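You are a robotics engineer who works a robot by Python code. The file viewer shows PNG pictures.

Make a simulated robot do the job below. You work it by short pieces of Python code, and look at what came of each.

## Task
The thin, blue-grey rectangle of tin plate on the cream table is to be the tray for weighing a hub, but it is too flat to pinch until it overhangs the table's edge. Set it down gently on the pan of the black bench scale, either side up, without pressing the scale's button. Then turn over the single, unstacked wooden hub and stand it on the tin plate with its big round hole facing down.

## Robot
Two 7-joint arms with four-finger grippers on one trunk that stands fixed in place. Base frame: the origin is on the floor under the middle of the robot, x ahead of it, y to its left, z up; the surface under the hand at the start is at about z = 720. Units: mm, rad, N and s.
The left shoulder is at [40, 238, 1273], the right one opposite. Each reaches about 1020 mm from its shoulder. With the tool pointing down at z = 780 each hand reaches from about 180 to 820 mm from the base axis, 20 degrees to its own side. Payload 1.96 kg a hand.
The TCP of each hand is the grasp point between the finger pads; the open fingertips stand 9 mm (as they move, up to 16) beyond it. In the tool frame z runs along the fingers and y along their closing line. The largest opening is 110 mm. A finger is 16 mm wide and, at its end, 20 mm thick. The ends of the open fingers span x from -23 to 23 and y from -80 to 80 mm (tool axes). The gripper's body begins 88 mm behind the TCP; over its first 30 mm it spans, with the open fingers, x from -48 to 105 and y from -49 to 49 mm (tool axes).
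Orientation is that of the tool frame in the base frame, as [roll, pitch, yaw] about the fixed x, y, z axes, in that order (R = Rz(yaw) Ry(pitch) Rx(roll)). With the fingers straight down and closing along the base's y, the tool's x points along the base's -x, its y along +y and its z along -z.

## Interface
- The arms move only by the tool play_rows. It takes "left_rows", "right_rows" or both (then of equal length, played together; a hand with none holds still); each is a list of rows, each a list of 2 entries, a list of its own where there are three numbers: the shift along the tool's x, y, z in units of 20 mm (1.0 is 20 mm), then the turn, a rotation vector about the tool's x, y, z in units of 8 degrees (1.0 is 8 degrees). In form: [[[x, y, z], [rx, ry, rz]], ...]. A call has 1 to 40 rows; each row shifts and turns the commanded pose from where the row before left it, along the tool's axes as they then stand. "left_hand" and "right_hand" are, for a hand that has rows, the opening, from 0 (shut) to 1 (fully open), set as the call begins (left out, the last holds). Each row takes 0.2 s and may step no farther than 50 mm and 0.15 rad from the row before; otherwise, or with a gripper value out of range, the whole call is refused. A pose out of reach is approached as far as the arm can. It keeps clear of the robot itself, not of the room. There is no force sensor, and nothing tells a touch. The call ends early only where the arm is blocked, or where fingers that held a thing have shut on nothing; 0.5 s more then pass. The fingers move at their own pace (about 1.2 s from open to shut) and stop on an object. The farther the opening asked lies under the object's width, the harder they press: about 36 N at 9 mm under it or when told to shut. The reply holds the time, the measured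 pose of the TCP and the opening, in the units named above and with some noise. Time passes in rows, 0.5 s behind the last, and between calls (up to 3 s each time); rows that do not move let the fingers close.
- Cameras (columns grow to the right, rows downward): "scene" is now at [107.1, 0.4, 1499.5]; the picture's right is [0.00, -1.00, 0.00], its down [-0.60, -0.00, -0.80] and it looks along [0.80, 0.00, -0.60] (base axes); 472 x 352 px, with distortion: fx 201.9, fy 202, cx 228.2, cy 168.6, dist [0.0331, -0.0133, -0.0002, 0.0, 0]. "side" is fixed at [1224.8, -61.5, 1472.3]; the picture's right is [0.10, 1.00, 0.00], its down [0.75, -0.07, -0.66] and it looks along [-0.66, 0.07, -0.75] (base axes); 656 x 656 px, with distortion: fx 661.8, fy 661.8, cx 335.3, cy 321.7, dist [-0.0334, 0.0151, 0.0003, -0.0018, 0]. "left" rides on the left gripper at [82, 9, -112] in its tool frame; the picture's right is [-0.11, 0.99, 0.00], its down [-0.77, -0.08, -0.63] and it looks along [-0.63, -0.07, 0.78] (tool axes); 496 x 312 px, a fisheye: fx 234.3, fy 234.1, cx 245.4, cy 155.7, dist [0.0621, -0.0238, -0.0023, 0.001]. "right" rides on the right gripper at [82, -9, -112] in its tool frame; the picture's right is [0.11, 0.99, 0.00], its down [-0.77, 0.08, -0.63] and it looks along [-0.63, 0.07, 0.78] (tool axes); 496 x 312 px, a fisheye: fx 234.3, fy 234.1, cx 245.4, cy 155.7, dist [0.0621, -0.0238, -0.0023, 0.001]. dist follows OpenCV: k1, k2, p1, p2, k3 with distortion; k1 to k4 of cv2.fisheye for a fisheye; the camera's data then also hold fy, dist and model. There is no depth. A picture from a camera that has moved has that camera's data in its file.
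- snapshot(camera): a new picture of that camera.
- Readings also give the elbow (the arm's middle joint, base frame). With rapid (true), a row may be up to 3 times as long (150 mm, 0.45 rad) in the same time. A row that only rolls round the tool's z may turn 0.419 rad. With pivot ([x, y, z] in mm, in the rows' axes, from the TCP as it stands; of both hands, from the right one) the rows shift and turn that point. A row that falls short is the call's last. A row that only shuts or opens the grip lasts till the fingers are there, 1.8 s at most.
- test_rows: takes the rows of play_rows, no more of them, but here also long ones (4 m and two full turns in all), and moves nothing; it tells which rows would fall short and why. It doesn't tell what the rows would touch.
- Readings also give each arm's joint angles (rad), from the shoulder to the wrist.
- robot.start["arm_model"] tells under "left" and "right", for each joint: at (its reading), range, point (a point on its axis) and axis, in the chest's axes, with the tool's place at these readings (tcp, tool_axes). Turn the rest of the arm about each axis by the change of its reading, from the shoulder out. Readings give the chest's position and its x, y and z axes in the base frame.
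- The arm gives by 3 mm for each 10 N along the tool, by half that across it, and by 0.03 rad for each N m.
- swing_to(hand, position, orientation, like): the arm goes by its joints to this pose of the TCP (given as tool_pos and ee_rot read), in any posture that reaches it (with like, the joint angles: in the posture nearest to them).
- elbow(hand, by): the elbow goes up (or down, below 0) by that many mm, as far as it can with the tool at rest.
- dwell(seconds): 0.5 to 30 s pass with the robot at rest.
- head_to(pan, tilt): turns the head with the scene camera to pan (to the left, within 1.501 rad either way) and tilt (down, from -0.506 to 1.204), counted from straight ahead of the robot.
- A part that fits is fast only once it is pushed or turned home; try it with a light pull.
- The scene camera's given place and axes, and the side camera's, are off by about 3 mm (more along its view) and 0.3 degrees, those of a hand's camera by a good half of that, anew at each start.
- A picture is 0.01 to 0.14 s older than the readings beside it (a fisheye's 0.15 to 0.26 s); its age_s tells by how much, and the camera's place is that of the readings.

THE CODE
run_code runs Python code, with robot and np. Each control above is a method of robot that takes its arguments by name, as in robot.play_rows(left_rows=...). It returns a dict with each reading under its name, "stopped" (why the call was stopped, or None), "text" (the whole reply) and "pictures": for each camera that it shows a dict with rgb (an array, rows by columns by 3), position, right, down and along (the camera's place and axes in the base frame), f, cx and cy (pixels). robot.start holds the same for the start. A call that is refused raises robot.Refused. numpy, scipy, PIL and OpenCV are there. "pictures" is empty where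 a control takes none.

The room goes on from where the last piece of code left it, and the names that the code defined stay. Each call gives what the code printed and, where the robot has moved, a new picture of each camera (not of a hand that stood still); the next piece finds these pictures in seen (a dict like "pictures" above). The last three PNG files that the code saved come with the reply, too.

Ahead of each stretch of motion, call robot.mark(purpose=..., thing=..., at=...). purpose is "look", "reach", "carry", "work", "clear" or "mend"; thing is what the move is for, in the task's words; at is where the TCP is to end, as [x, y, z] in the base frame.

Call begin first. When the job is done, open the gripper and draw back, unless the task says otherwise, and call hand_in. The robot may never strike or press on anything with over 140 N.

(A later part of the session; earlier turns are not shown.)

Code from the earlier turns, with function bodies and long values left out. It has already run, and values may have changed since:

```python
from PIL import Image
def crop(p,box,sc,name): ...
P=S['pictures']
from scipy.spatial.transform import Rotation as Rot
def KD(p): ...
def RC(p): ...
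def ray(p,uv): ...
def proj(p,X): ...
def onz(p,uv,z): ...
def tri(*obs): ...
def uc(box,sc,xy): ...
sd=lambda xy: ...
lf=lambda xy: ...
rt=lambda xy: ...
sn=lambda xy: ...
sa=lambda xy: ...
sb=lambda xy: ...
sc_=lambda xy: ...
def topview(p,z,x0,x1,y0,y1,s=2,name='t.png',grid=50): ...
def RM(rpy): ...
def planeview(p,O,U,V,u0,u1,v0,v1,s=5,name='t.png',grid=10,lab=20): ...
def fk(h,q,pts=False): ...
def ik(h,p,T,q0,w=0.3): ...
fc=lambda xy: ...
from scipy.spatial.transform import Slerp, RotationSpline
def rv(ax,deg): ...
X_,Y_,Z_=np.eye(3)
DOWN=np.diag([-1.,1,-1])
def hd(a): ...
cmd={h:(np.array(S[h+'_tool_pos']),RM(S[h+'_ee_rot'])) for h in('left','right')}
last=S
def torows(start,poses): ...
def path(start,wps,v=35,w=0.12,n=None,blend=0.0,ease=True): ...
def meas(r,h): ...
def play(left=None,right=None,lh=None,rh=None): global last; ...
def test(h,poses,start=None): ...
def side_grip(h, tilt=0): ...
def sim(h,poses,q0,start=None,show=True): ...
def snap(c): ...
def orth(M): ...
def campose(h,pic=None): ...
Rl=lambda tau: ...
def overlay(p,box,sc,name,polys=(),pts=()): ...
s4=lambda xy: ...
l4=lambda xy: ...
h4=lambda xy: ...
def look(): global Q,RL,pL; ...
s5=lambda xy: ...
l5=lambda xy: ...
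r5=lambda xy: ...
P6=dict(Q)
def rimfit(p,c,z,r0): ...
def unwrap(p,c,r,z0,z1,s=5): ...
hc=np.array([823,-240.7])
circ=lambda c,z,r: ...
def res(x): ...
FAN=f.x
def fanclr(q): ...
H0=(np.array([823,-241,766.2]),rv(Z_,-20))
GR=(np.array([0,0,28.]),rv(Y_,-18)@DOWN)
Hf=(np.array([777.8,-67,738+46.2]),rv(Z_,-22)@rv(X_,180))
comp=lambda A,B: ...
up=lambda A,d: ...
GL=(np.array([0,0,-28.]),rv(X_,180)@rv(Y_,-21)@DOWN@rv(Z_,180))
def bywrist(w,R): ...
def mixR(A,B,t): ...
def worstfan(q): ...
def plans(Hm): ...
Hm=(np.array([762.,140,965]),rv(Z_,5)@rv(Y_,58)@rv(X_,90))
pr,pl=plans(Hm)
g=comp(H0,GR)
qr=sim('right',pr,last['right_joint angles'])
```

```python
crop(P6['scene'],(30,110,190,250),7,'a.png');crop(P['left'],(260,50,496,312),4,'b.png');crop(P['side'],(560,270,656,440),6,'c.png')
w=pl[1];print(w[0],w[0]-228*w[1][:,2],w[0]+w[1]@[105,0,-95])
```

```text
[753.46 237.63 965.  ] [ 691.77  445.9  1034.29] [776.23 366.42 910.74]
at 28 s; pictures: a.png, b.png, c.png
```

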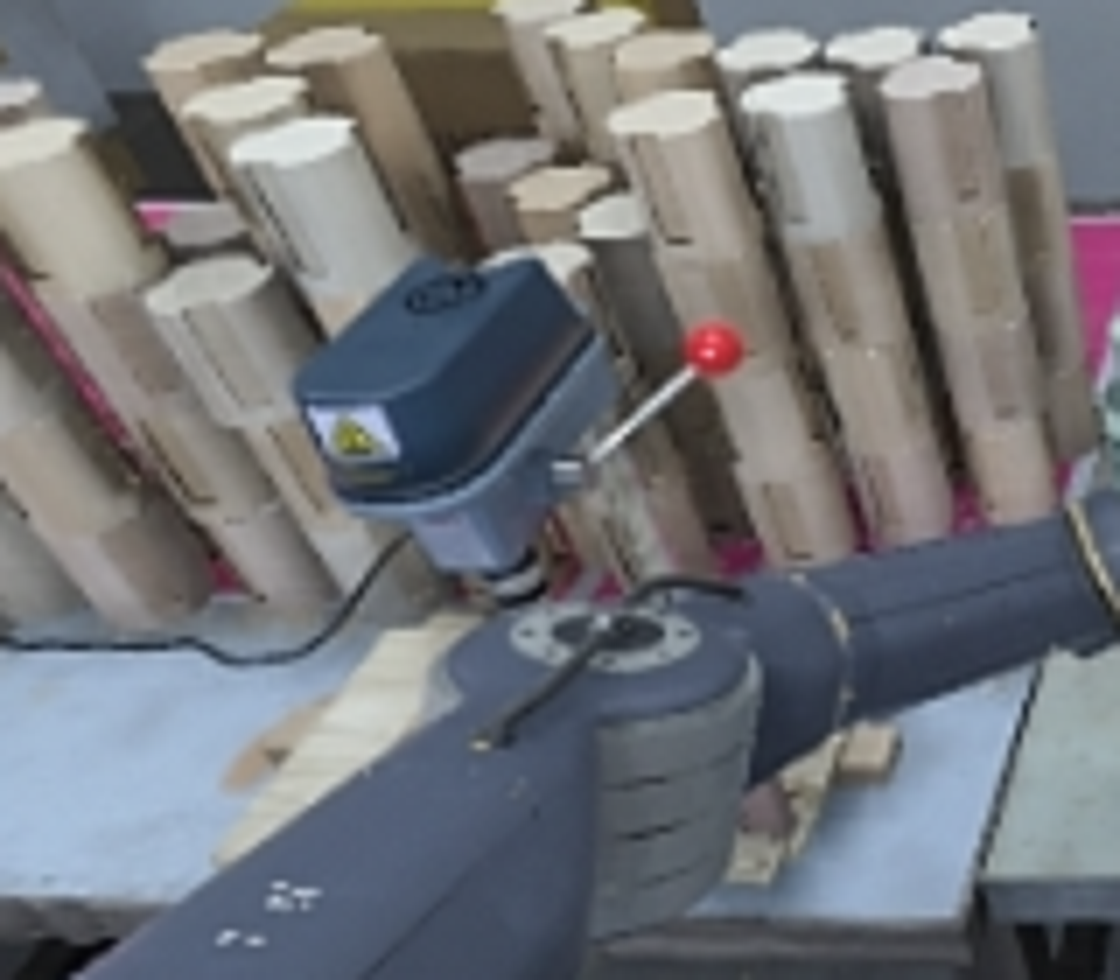

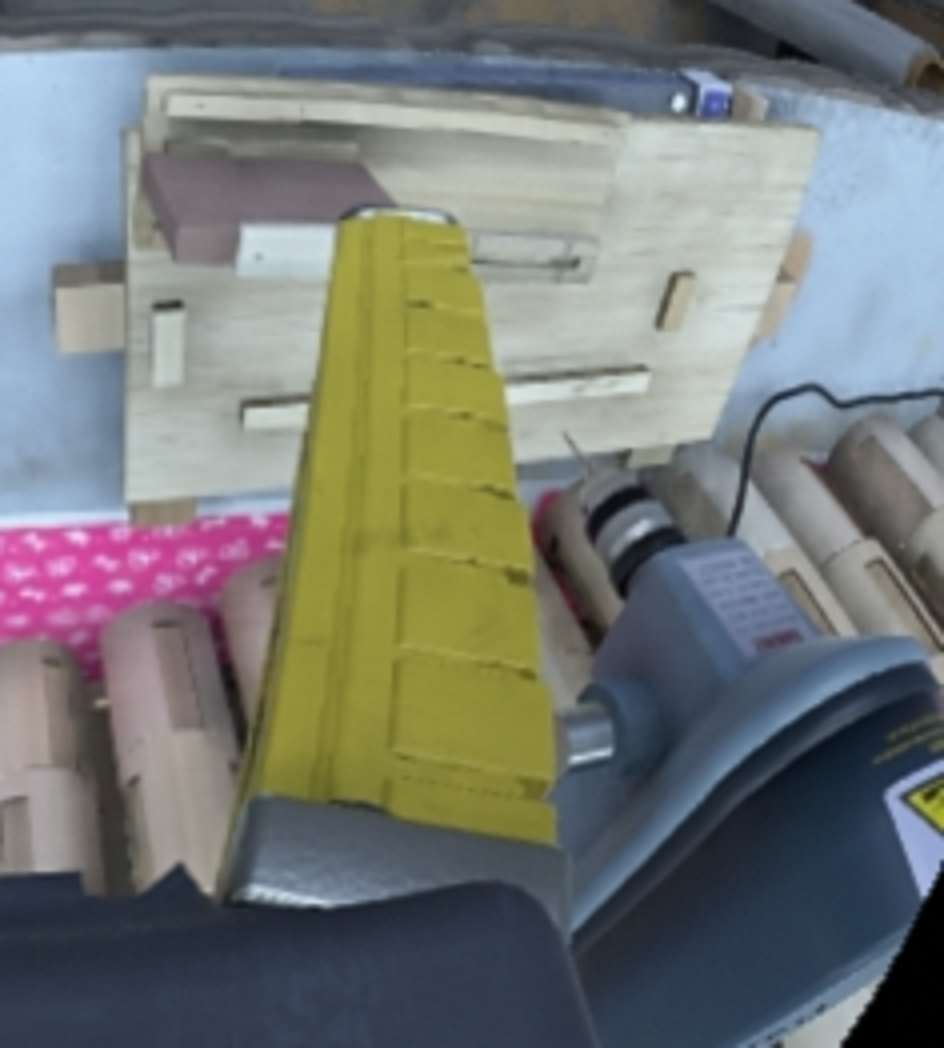

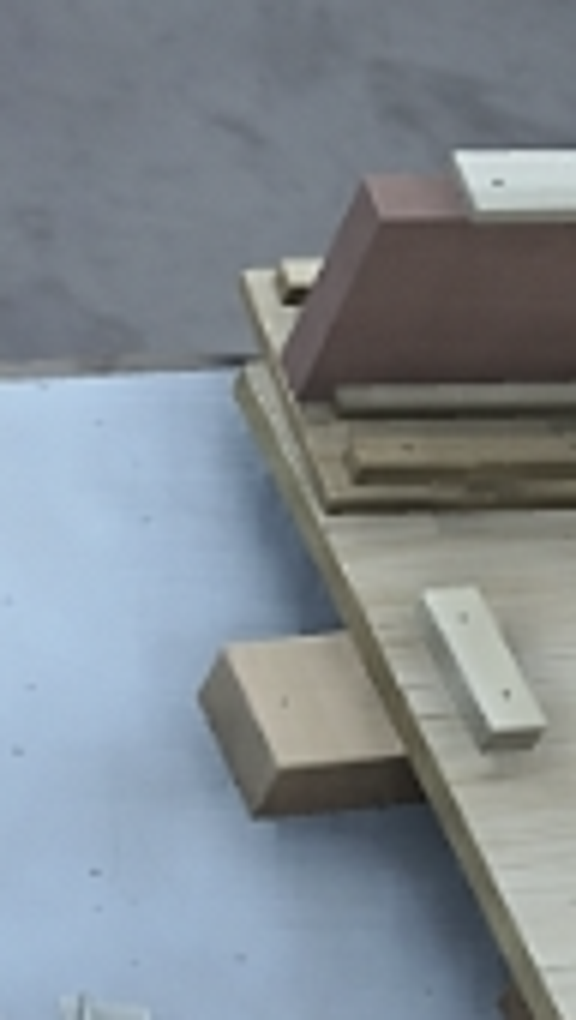

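```python
a_=lambda xy:(P6['scene'],uc((30,110),7,xy));b_=lambda xy:(P['left'],uc((260,50),4,xy));c_=lambda xy:(P['side'],uc((560,270),6,xy))
print('label corner',tri(a_((398,462)),b_((884,795))))
print('axle',tri(a_((566,471)),b_((585,735))))
print('chuck',tri(a_((516,583)),b_((635,530))))
print('jig top',tri(c_((497,183)),b_((260,257))))
for x in(700,750,780,810,850,900):
    o,d=ray(*a_((715,348)));print('knob',o+d*(x-o[0])/d[0])
print('stack base',onz(*a_((1020,535)),720),onz(*b_((160,610)),720),onz(*b_((30,640)),720))
```

```text
label corner (array([ 690.1 ,  523.98, 1029.9 ]), [array([-0.2,  0.2]), array([-0.5,  0.7])])
axle (array([799.66, 522.21, 935.18]), [array([-0.4,  0.1]), array([-0.9,  0.3])])
chuck (array([734.59, 534.21, 898.35]), [array([-0.4,  0.5]), array([-0.7,  1.7])])
jig top (array([660.62, 408.27, 828.25]), [array([-2. ,  0.3]), array([1.8, 0.7])])
knob [ 700.    343.72 1096.81]
knob [ 750.    372.68 1062.84]
knob [ 780.    390.05 1042.46]
knob [ 810.    407.43 1022.09]
knob [850.   430.6  994.91]
knob [900.   459.55 960.95]
stack base [982.25 310.24 720.  ] [964.61 406.24 720.  ] [983.65 325.15 720.  ]
at 28 s; pictures: none, as the robot has not moved
```

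```python
def drillclr(q):
    p,T,J=fk('left',q,True);pts=np.vstack([np.linspace(a,b,12) for a,b in((J[3],J[4]),(J[4],J[5]),(J[5],p))]+[p+T@[60,0,-100]])
    lo=np.array([675,500,850]);hi=np.array([900,620,1080]);return np.linalg.norm(pts-np.clip(pts,lo,hi),axis=1).min()-65
Hm=(np.array([764.,65,960]),rv(Z_,7)@rv(Y_,58)@rv(X_,90));pr,pl=plans(Hm)
pr[0]=bywrist([770,-215,1185],mixR(cmd['right'][1],g[1],.4));pr[1]=up(g,[-3,1,62]);pr[4]=bywrist([755,-175,1075],mixR(g[1],pr[5][1],.22))
pl[1]=up(comp(Hm,GL),-75*Hm[1][:,2])
qr=sim('right',pr,last['right_joint angles']);print('fan',np.array([fanclr(q) for q in qr]).round(),np.array([worstfan(q) for q in qr]).round())
ql=sim('left',pl,last['left_joint angles']);print(np.array([drillclr(q) for q in ql]).round())
test('right',pr);test('left',pl);
```

```text
[ 798. -222.  959.] [ 1.53  0.36 -1.78  0.91  2.04 -1.52  1.15] 0.0 elbow [ 465. -362. 1250.]
[ 820. -240.  856.] [ 1.4   0.33 -1.86  0.86  1.72 -1.2   1.34] 0.0 elbow [ 460. -352. 1192.]
[ 823. -241.  794.] [ 1.3   0.26 -1.85  0.67  1.7  -1.1   1.22] 0.0 elbow [ 457. -319. 1148.]
[ 818. -237.  844.] [ 1.39  0.32 -1.87  0.85  1.71 -1.18  1.34] 0.0 elbow [ 460. -348. 1185.]
[ 793. -133.  854.] [ 1.36  0.28 -1.73  0.84  1.97 -1.21  1.37] 0.0 elbow [ 463. -328. 1176.]
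[767.  37. 960.] [ 1.11  0.2  -1.16  0.69  2.75 -1.26  1.3 ] 0.0 elbow [ 439. -297. 1090.]
[775. -22. 960.] [ 1.12  0.26 -1.13  0.64  2.81 -1.38  1.3 ] 0.0 elbow [ 437. -322. 1095.]
fan [36. 45. 61. 49. 41. 40. 47. 63. 49. 41. 47. 52. 58. 58. 58. 60. 62. 65.
 69. 73. 78. 84. 70. 59.] [-26.  -1.  30.  23.  23.  26.  39.  59.  42.  29.  37.  45.  53.  56.
  58.  60.  62.  65.  68.  70.  73.  77.  64.  53.]
[767.  59. 825.] [ 1.3   0.34 -1.94  0.92 -0.72  0.65  2.98] 0.0 elbow [ 448.  359. 1149.]
[751. 167. 960.] [ 1.03  0.65 -1.18  1.13 -0.94  0.95  0.82] 0.0 elbow [ 362.  484. 1092.]
[761.  93. 960.] [ 1.05  0.56 -1.22  1.14 -0.97  0.83  0.92] 0.0 elbow [ 385.  445. 1087.]
[778. -67. 872.] [ 1.47 -0.04 -2.02  0.87 -1.86  1.    0.36] 0.0 elbow [ 476.  191. 1213.]
[778. -67. 812.] [ 1.36 -0.09 -2.02  0.72 -1.85  0.94  0.31] 0.0 elbow [ 464.  170. 1166.]
[168. 148. 139. 132. 126. 120. 115. 110. 105. 100.  93.  85.  77.  68.
  58.  48.  75. 100. 105. 111. 120. 131. 144. 158. 175. 194. 215. 237.
 259. 281. 303. 324. 326. 332.]
every row is in reach
every row is in reach
at 28 s; pictures: scene, side
```

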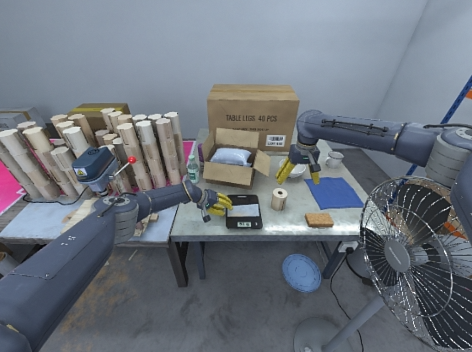

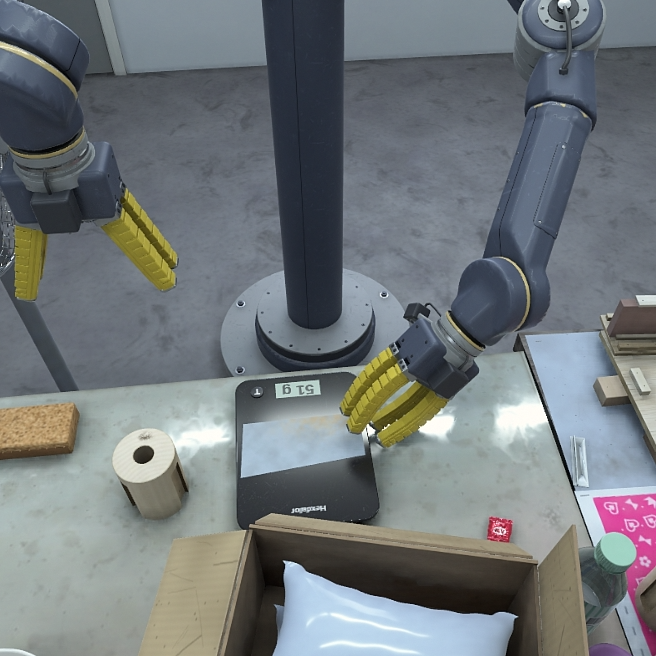

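```python
Hm=(np.array([757.,58,960]),rv(Z_,5)@rv(Y_,55)@rv(X_,90))
waitL=up(comp(Hm,GL),-72*Hm[1][:,2])
lp=path(cmd['left'],[up(cmd['left'],[-3,25,60]),waitL],v=35,w=.135,blend=1)
print(len(lp),[x[0].round().tolist() for x in lp[:5]])
robot.mark(purpose='clear',thing='tin plate',at=lp[3][0].round().tolist())
r=play(left=lp[:4])
if not r['stopped']:
    rp=path(cmd['right'],pr[:2],n=len(lp)-4,blend=.9)
    robot.mark(purpose='reach',thing='wooden hub',at=g[0].round().tolist())
    r=play(left=lp[4:],right=rp,lh=1.0)
Q={c:snap(c) for c in('left','side','scene','right')}
print(campose('right')[0],fk('right',r['right_joint angles'])[0],fanclr(r['right_joint angles']),drillclr(r['left_joint angles']))
overlay(Q['right'],(130,20,370,220),5,'a.png',polys=[circ(hc,720,35),circ(hc,812.5,35)])
print(rimfit(Q['right'],hc,812.5,35))
Image.fromarray(unwrap(Q['right'],hc,35,710,830)).save('b.png')
```

```text
19 [[771.0, 28.0, 775.0], [770.0, 37.0, 796.0], [769.0, 49.0, 821.0], [767.0, 57.0, 835.0], [766.0, 64.0, 844.0]]
left 4 rows; at [768.2  57.4 836.7] err [0.75 0.27 1.87] rot err deg [0.42 0.11 0.22] w 31.2 q [1.286, 0.382, -1.855, 0.991, -0.857, 0.6, 2.953] elbow [442.0, 372.4, 1145.9]
left 15 rows; at [749.1 156.4 959.9] err [ 0.82 -1.22 -0.1 ] rot err deg [ 0.01  0.11 -0.04] w 109.5 q [1.002, 0.635, -1.133, 1.129, -0.993, 0.988, 0.77] elbow [362.5, 477.7, 1082.0]
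right 15 rows; at [ 820.2 -240.7  855. ] err [ 0.2 -0.7 -1.2] rot err deg [0.1  0.03 0.17] w 109.9 q [1.396, 0.333, -1.845, 0.862, 1.714, -1.204, 1.335] elbow [459.8, -353.1, 1189.4]
[ 820.03 -239.13  855.2 ] [ 819.97 -239.25  854.98] 38.29023638595248 54.043566203480225
[ 824.03 -242.04   34.74]
at 33 s; pictures: scene, right, left, side, a.png, b.png
```

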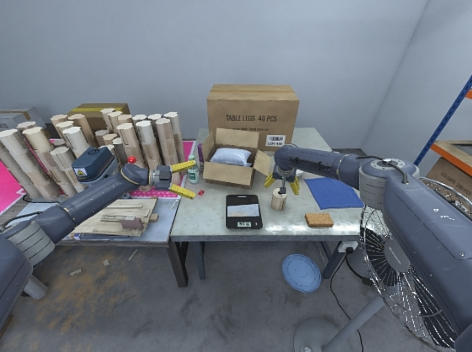

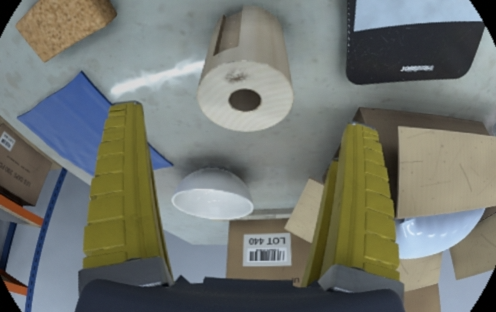

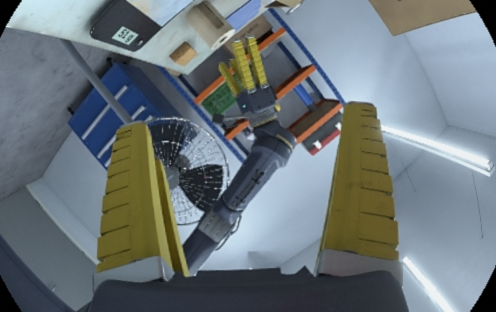

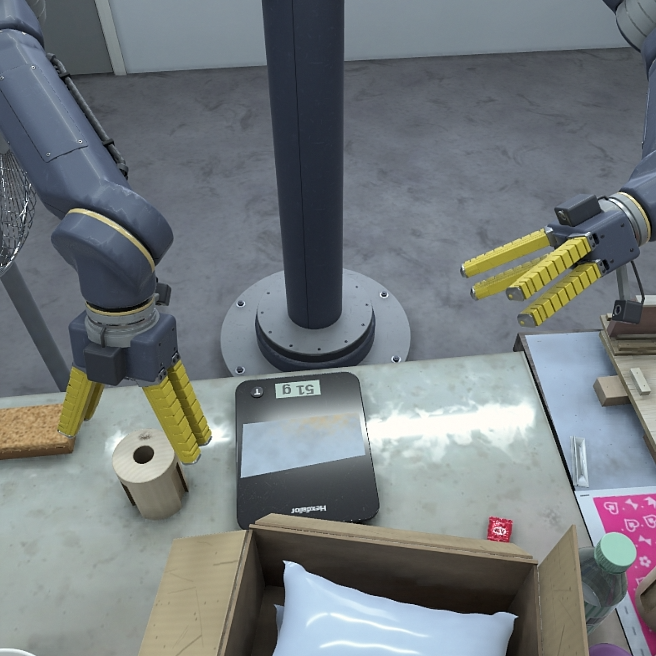

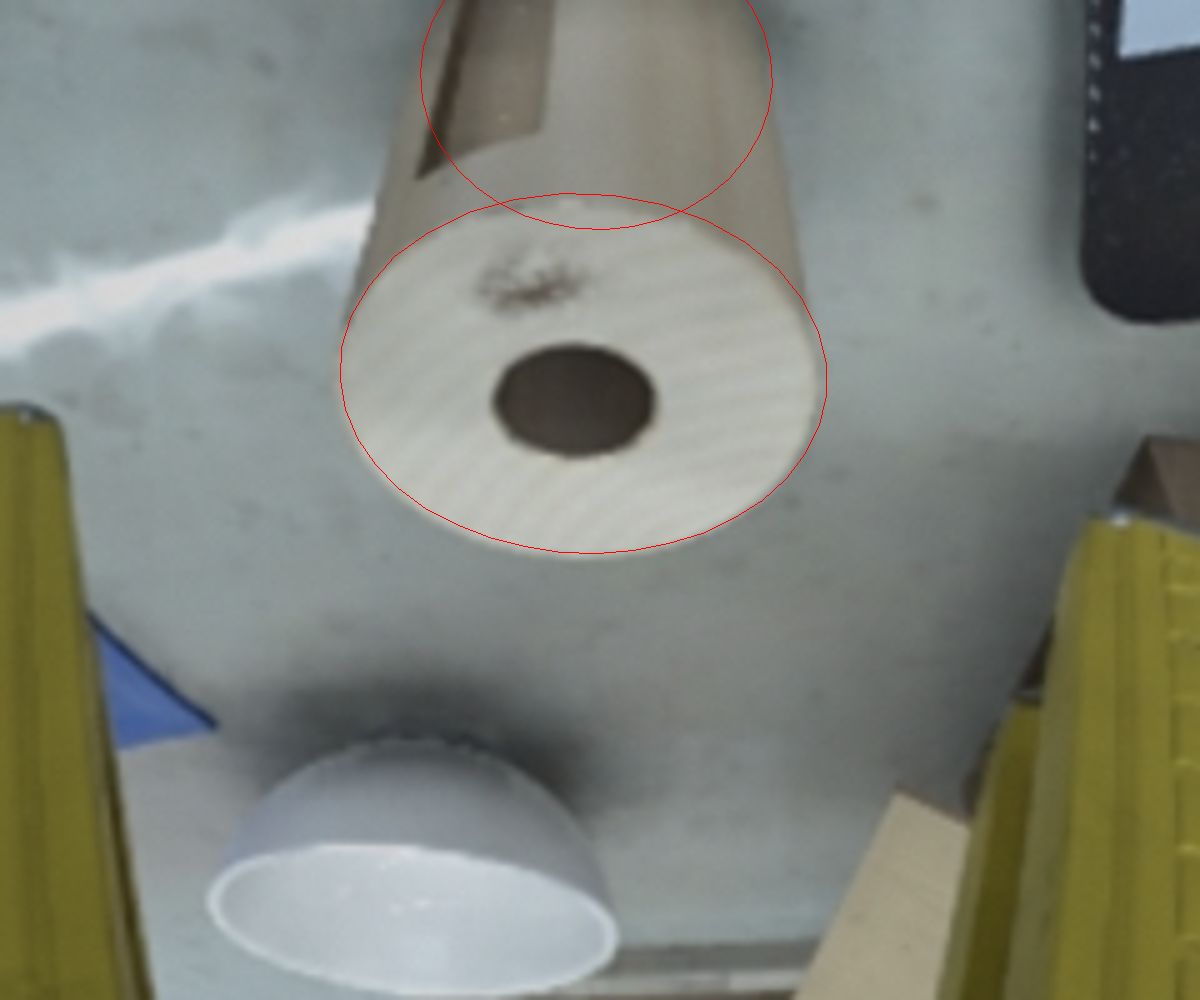

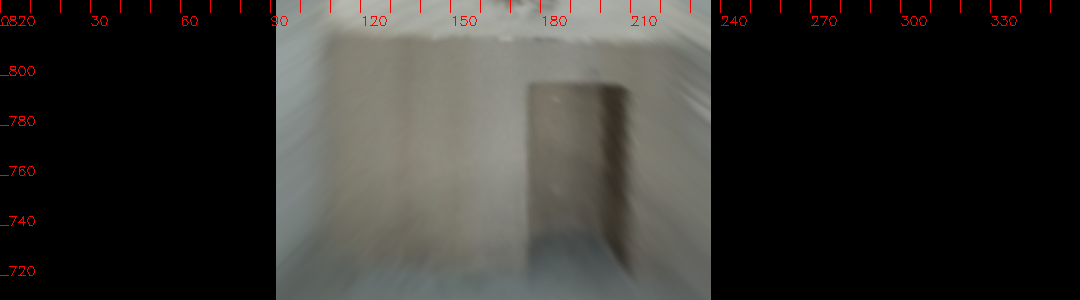

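```python
cmd['right']=up(cmd['right'],[0,.3,-1.1])
H0=(np.array([823.5,-241.5,766.2]),rv(Z_,-20));g=up(comp(H0,GR),1.0*hd(-20))
robot.mark(purpose='reach',thing='wooden hub',at=g[0].round().tolist())
r=play(right=path(cmd['right'],[g],n=6))
if not r['stopped']: r=play(right=[g],rh=0.5)
Q={c:snap(c) for c in('left','side','scene','right')};P7=dict(Q)
print(campose('right')[0],fk('right',r['right_joint angles'])[0],fanclr(r['right_joint angles']))
overlay(Q['right'],(80,0,420,300),3.5,'a.png',polys=[circ(H0[0][:2],720,35),circ(H0[0][:2],812.5,35)])
overlay(Q['side'],(70,370,230,540),6,'b.png',polys=[circ(hc,720,35),circ(hc,812.5,35)])
```

```text
right 6 rows; at [ 824.6 -242.7  794.7] err [ 0.16 -0.86  0.5 ] rot err deg [0.16 0.01 0.3 ] w 109.9 q [1.292, 0.262, -1.808, 0.675, 1.679, -1.119, 1.211] elbow [458.3, -321.6, 1144.8]
right 1 rows; at [ 823.  -241.8  795.8] err [-1.44  0.04  1.6 ] rot err deg [-0.25  0.04 -0.05] w 65.8 q [1.292, 0.262, -1.812, 0.677, 1.677, -1.124, 1.222] elbow [458.4, -319.8, 1146.4]
[ 822.96 -242.84  796.01] [ 822.82 -243.4   795.41] 60.57624661244839
at 36 s; pictures: scene, right, side, a.png, b.png
```

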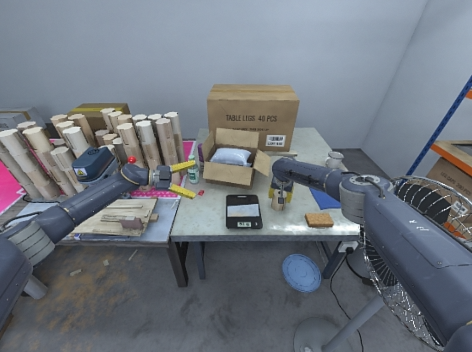

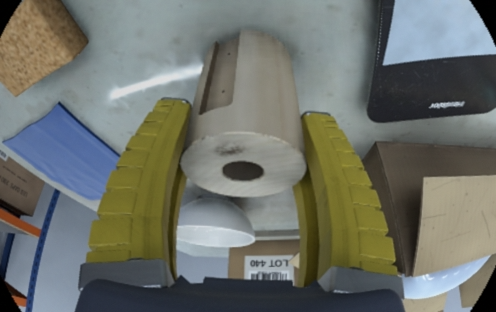

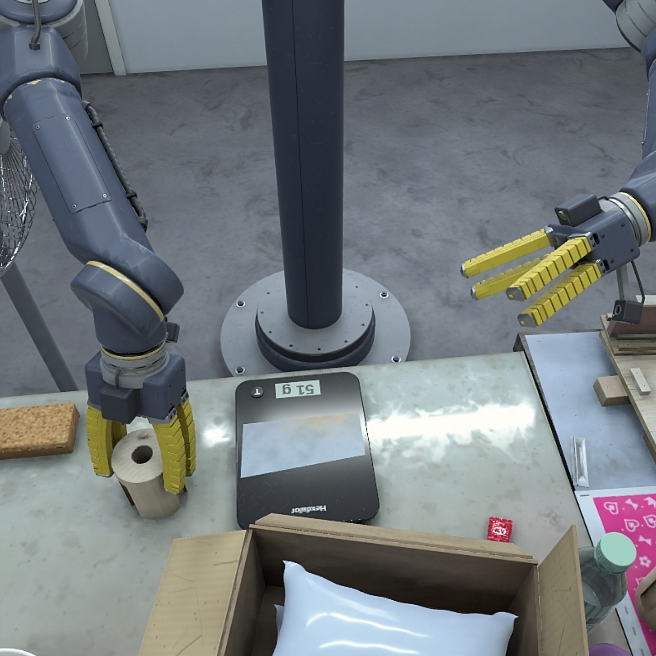

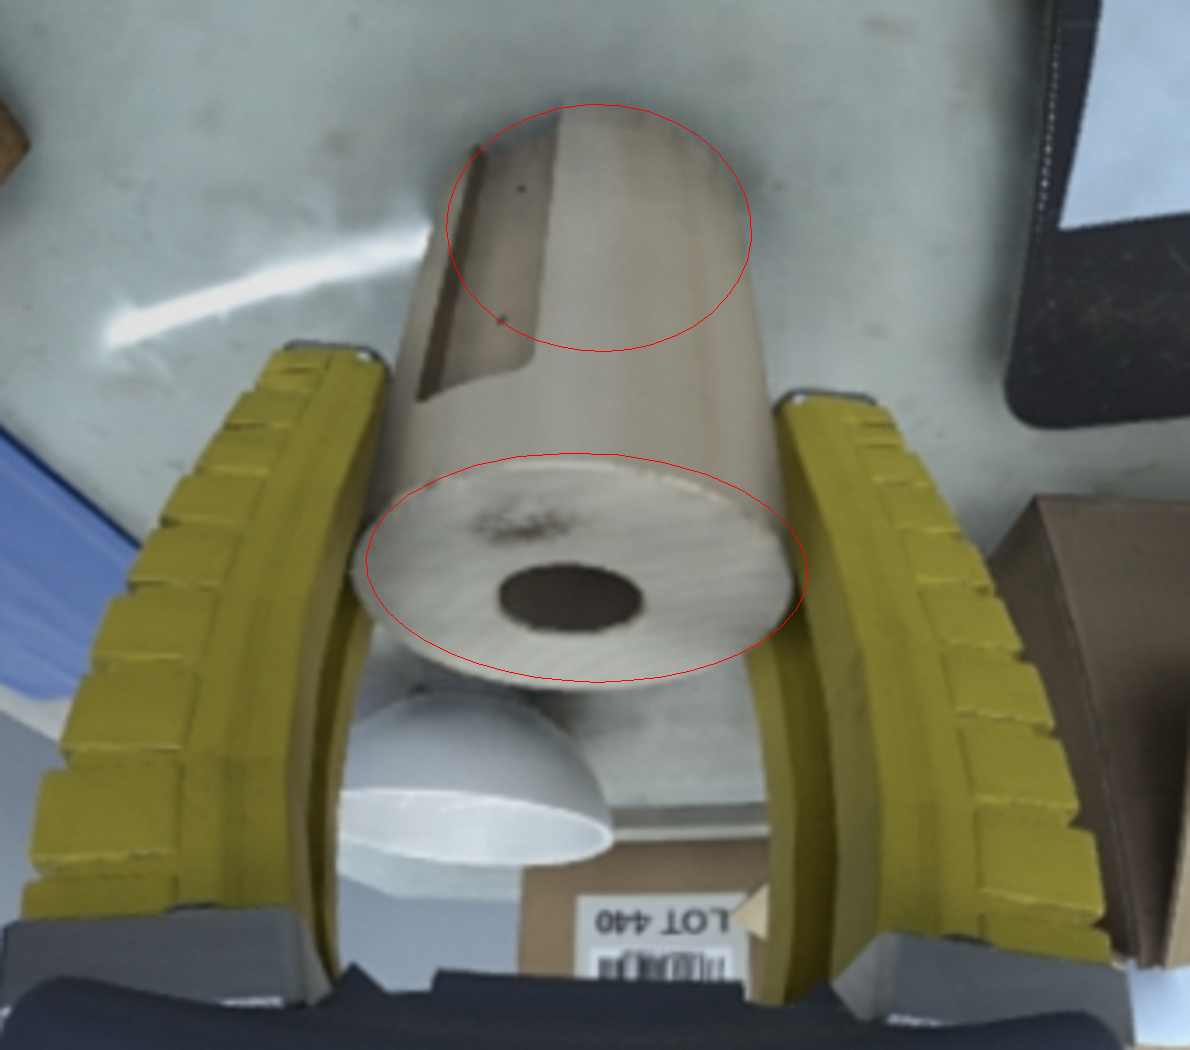

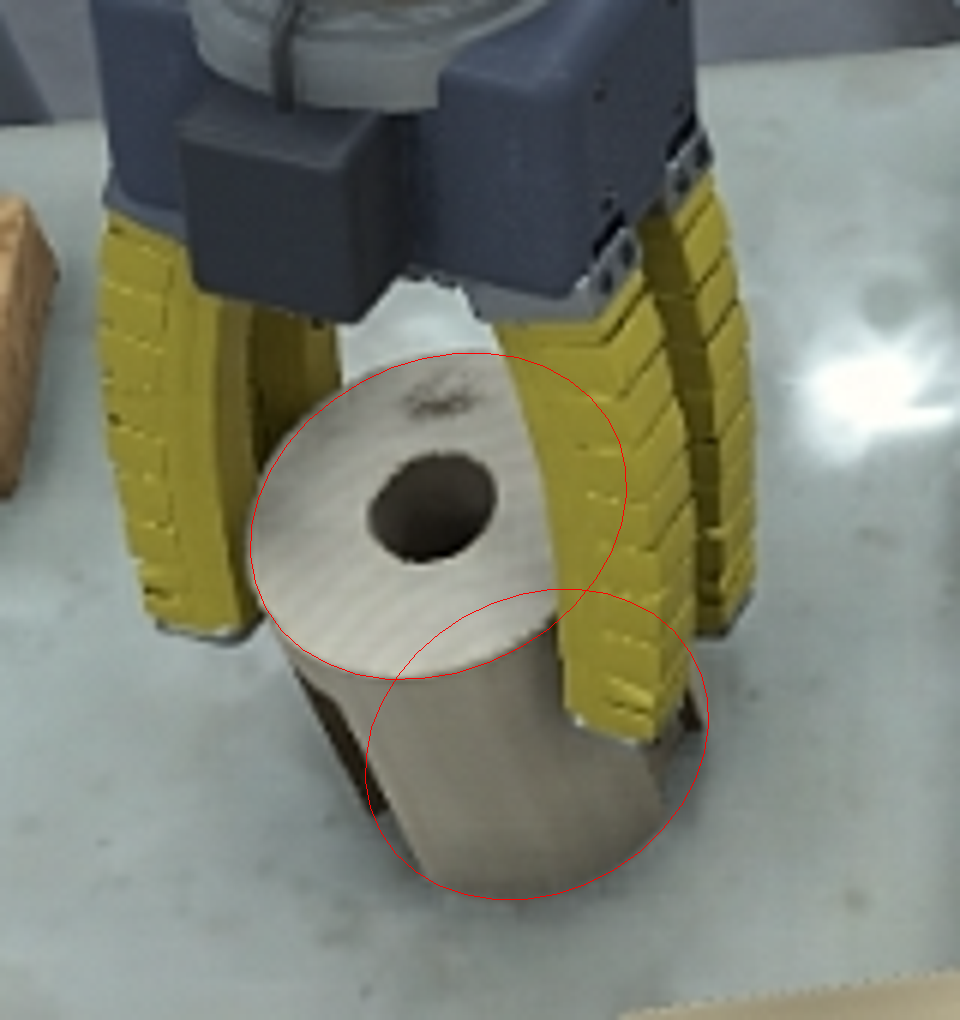

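```python
m=comp(Hm,GR)
rp=path(cmd['right'],[up(g,[-3,3,55]),bywrist([755,-180,1078],mixR(g[1],m[1],.22)),m],v=22,w=.1,blend=1.5)
print(len(rp));qq=sim('right',rp,last['right_joint angles'],show=False);print(min(fanclr(q) for q in qq),qq[-1])
robot.mark(purpose='carry',thing='wooden hub',at=m[0].round().tolist())
r=play(right=rp[:10])
Q={c:snap(c) for c in('left','side','scene','right')};print(fanclr(r['right_joint angles']))
crop(np.hstack([P7['right']['rgb'][:230,150:340],Q['right']['rgb'][:230,150:340]]),(0,0,380,230),3.5,'a.png')
```

```text
23
42.39167014356326 [ 1.07  0.27 -1.13  0.84  2.67 -1.13  1.28]
right 10 rows; at [ 791.8 -120.   870.4] err [-0.32 -0.12  2.01] rot err deg [0.15 0.34 0.09] w 65.6 q [1.342, 0.302, -1.646, 0.846, 2.044, -1.222, 1.346] elbow [460.1, -338.8, 1171.8]
47.59619005094106
at 38 s; pictures: scene, right, side, a.png
```

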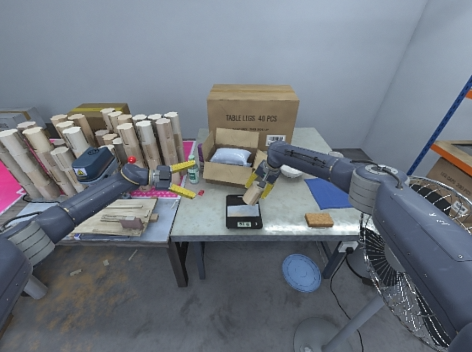

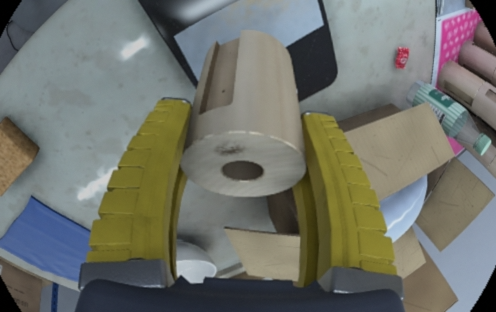

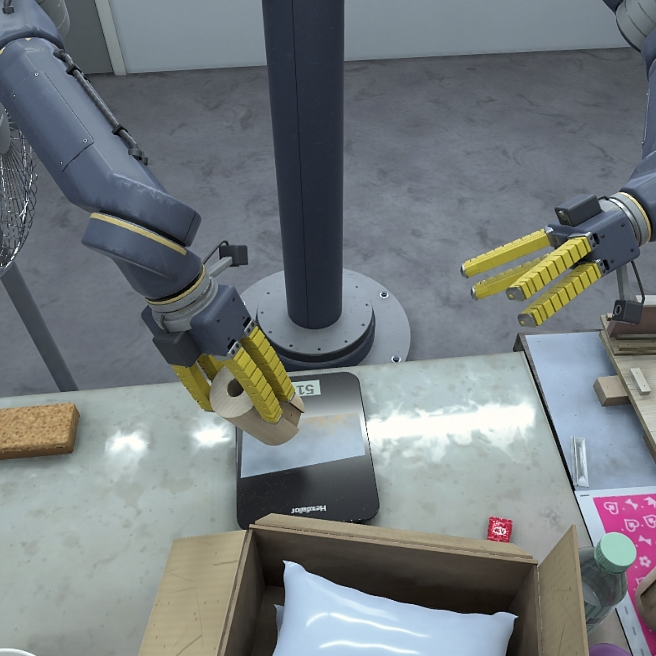

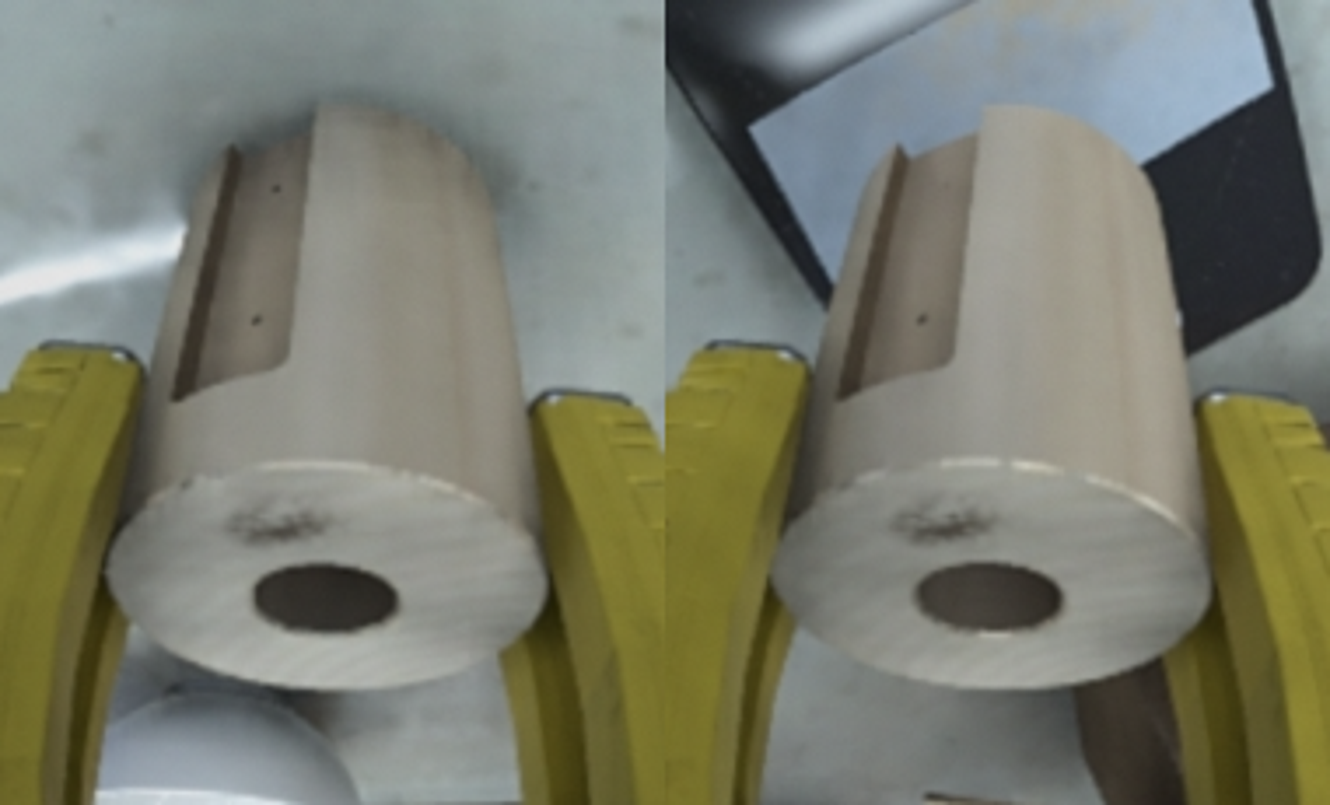

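```python
r=play(right=rp[10:])
Q={c:snap(c) for c in('left','side','scene','right')};P8=dict(Q);print(fanclr(r['right_joint angles']))
def hubpolys(H):
    o=[]
    for z in(-46.2,46.2): o.append(np.array([H[0]+H[1]@(35*hd(a)+[0,0,z]) for a in range(0,360,10)]))
    for s in(91,211,331): o.append(np.array([H[0]+H[1]@(35*hd(s+a)+[0,0,z]) for a,z in((-17.5,-46.2),(-17.5,30),(17.5,30),(17.5,-46.2))]))
    return o
print(campose('right')[0],fk('right',r['right_joint angles'])[0],campose('left')[0],fk('left',r['left_joint angles'])[0],cmd['left'][0])
overlay(Q['left'],(130,20,370,220),5,'a.png',polys=hubpolys(Hm))
overlay(Q['side'],(330,200,560,370),5,'b.png',polys=hubpolys(Hm))
crop(np.hstack([P7['right']['rgb'][:230,150:340],Q['right']['rgb'][:230,150:340]]),(0,0,380,230),3.5,'c.png')
```

```text
right 13 rows; at [760.4  28.6 960.4] err [ 0.96 -1.51  0.4 ] rot err deg [ 0.02 -0.08  0.03] w 65.6 q [1.002, 0.234, -0.927, 0.85, 2.482, -1.215, 1.374] elbow [415.3, -315.5, 1053.3]
64.84116467457915
[759.58  30.29 960.12] [758.75  30.01 961.53] [749.04 157.67 959.54] [747.88 157.24 959.61] [748.28 157.62 960.  ]
at 41 s; pictures: scene, right, side, a.png, b.png, c.png
```

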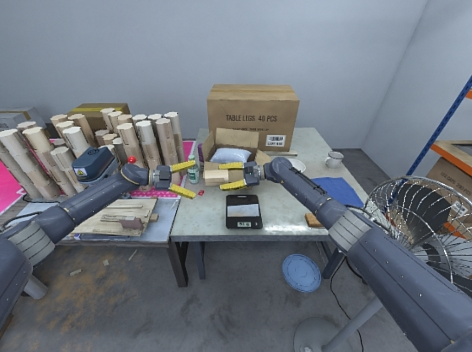

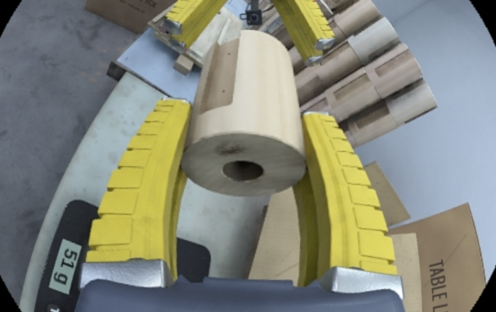

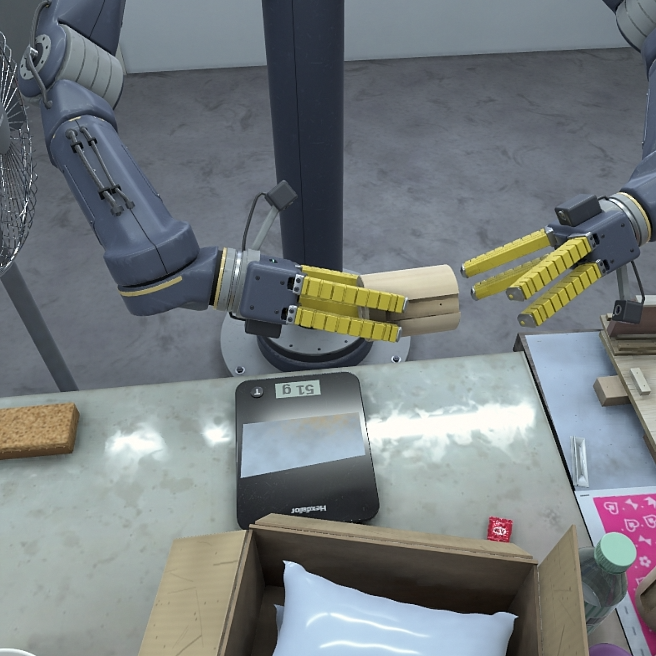

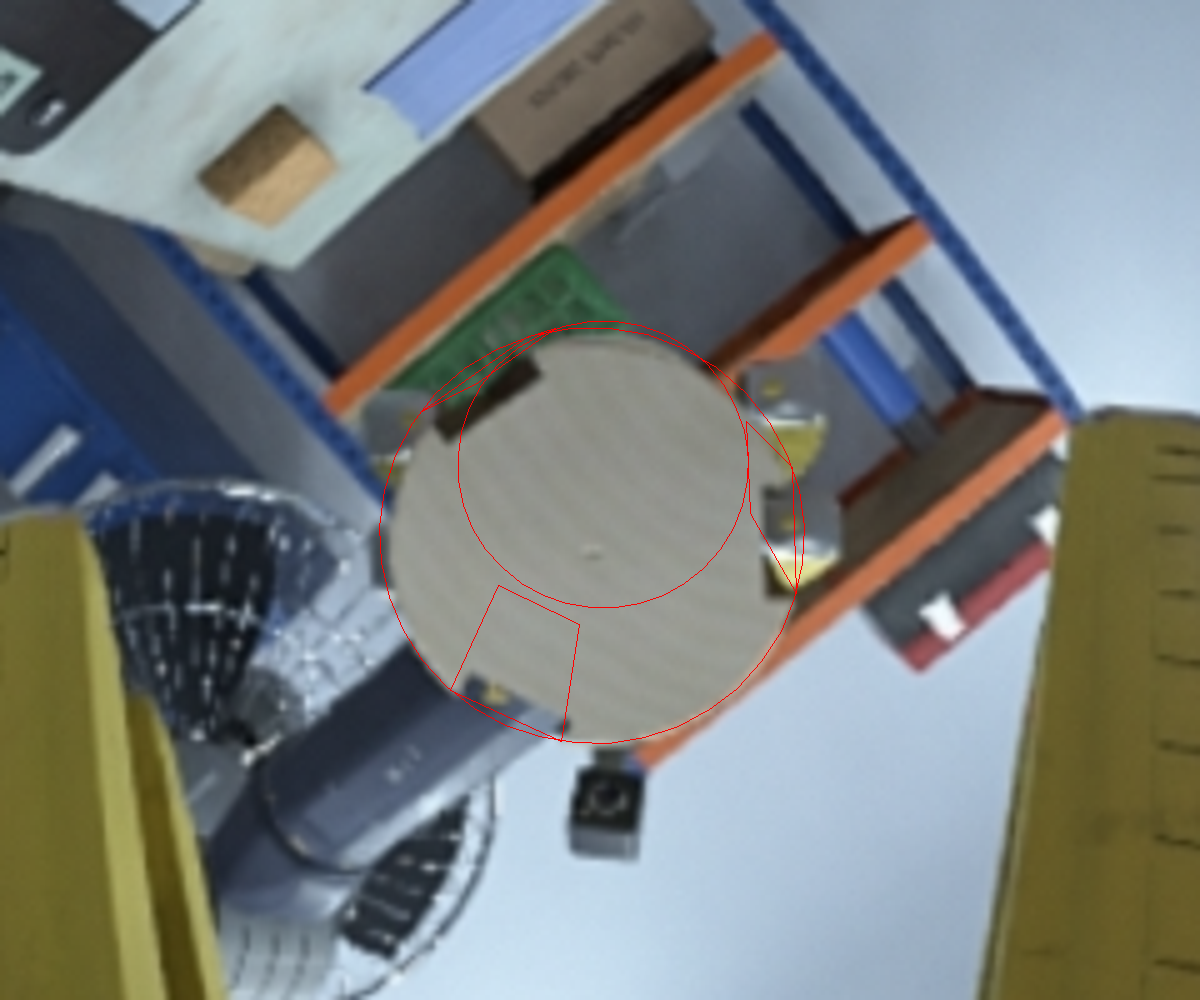

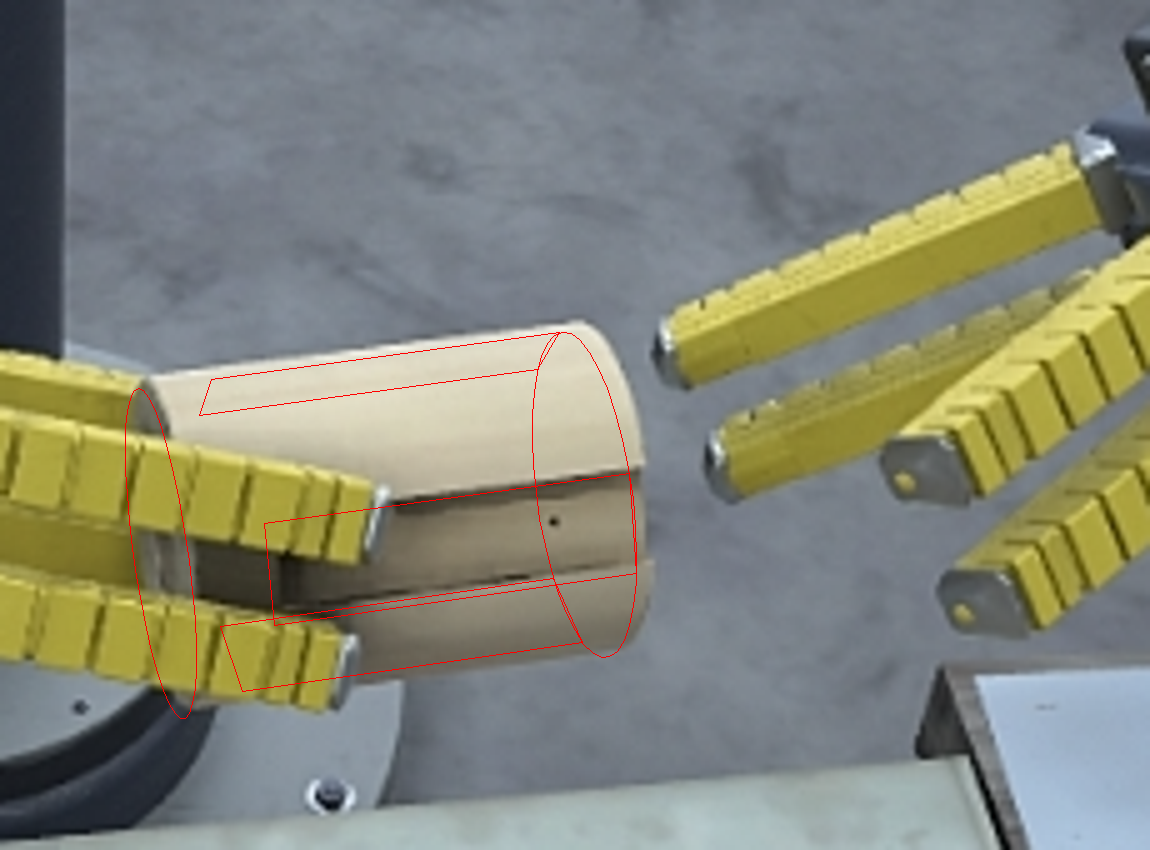

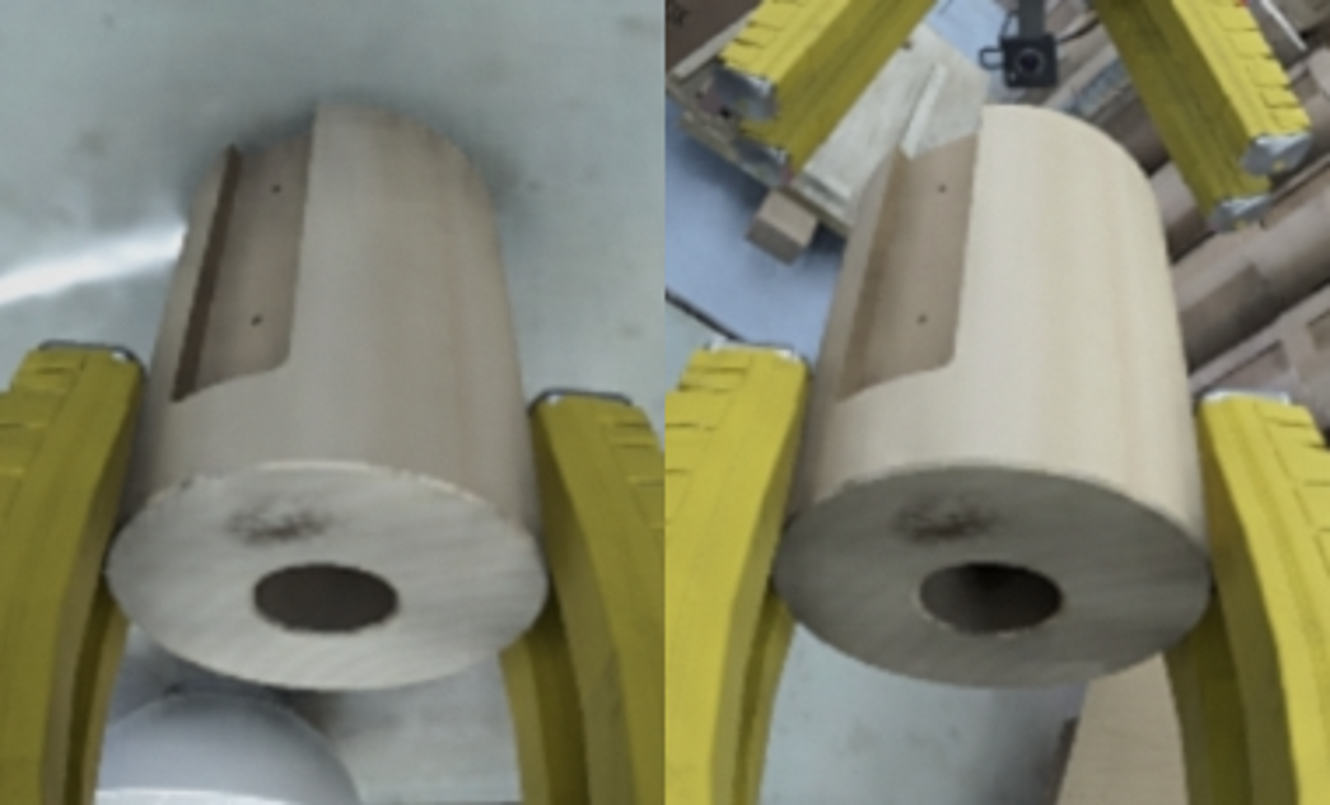

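```python
Hm2=(Hm[0]-1.0*Hm[1][:,2]+[0,0,.4],Hm[1]@rv(Z_,2))
gl=comp(Hm2,GL)
lp=path(cmd['left'],[gl],n=7);t=test('left',lp)
if 'every row' in t['text']:
    robot.mark(purpose='reach',thing='wooden hub',at=gl[0].round().tolist())
    r=play(left=lp)
    if not r['stopped']: r=play(left=[gl],lh=0.5)
Q={c:snap(c) for c in('left','side','scene','right')};P9=dict(Q)
overlay(Q['left'],(80,0,420,300),3.5,'a.png',polys=hubpolys(Hm2))
overlay(Q['side'],(330,200,560,370),5,'b.png',polys=hubpolys(Hm2))
crop(np.hstack([P7['right']['rgb'][:230,150:340],Q['right']['rgb'][:230,150:340]]),(0,0,380,230),3.5,'c.png')
```

```text
every row is in reach
left 7 rows; at [754.   88.  958.4] err [-0.47  1.11 -2.  ] rot err deg [-0.09  0.33 -0.37] w 109.5 q [1.007, 0.546, -1.152, 1.154, -1.018, 0.862, 0.84] elbow [376.7, 444.0, 1074.0]
left 1 rows; at [754.2  87.9 958.9] err [-0.27  1.01 -1.5 ] rot err deg [ 0.08  0.1  -0.09] w 65.8 q [1.009, 0.548, -1.155, 1.159, -1.021, 0.853, 0.846] elbow [380.3, 441.5, 1076.3]
at 44 s; pictures: scene, left, side, a.png, b.png, c.png
```

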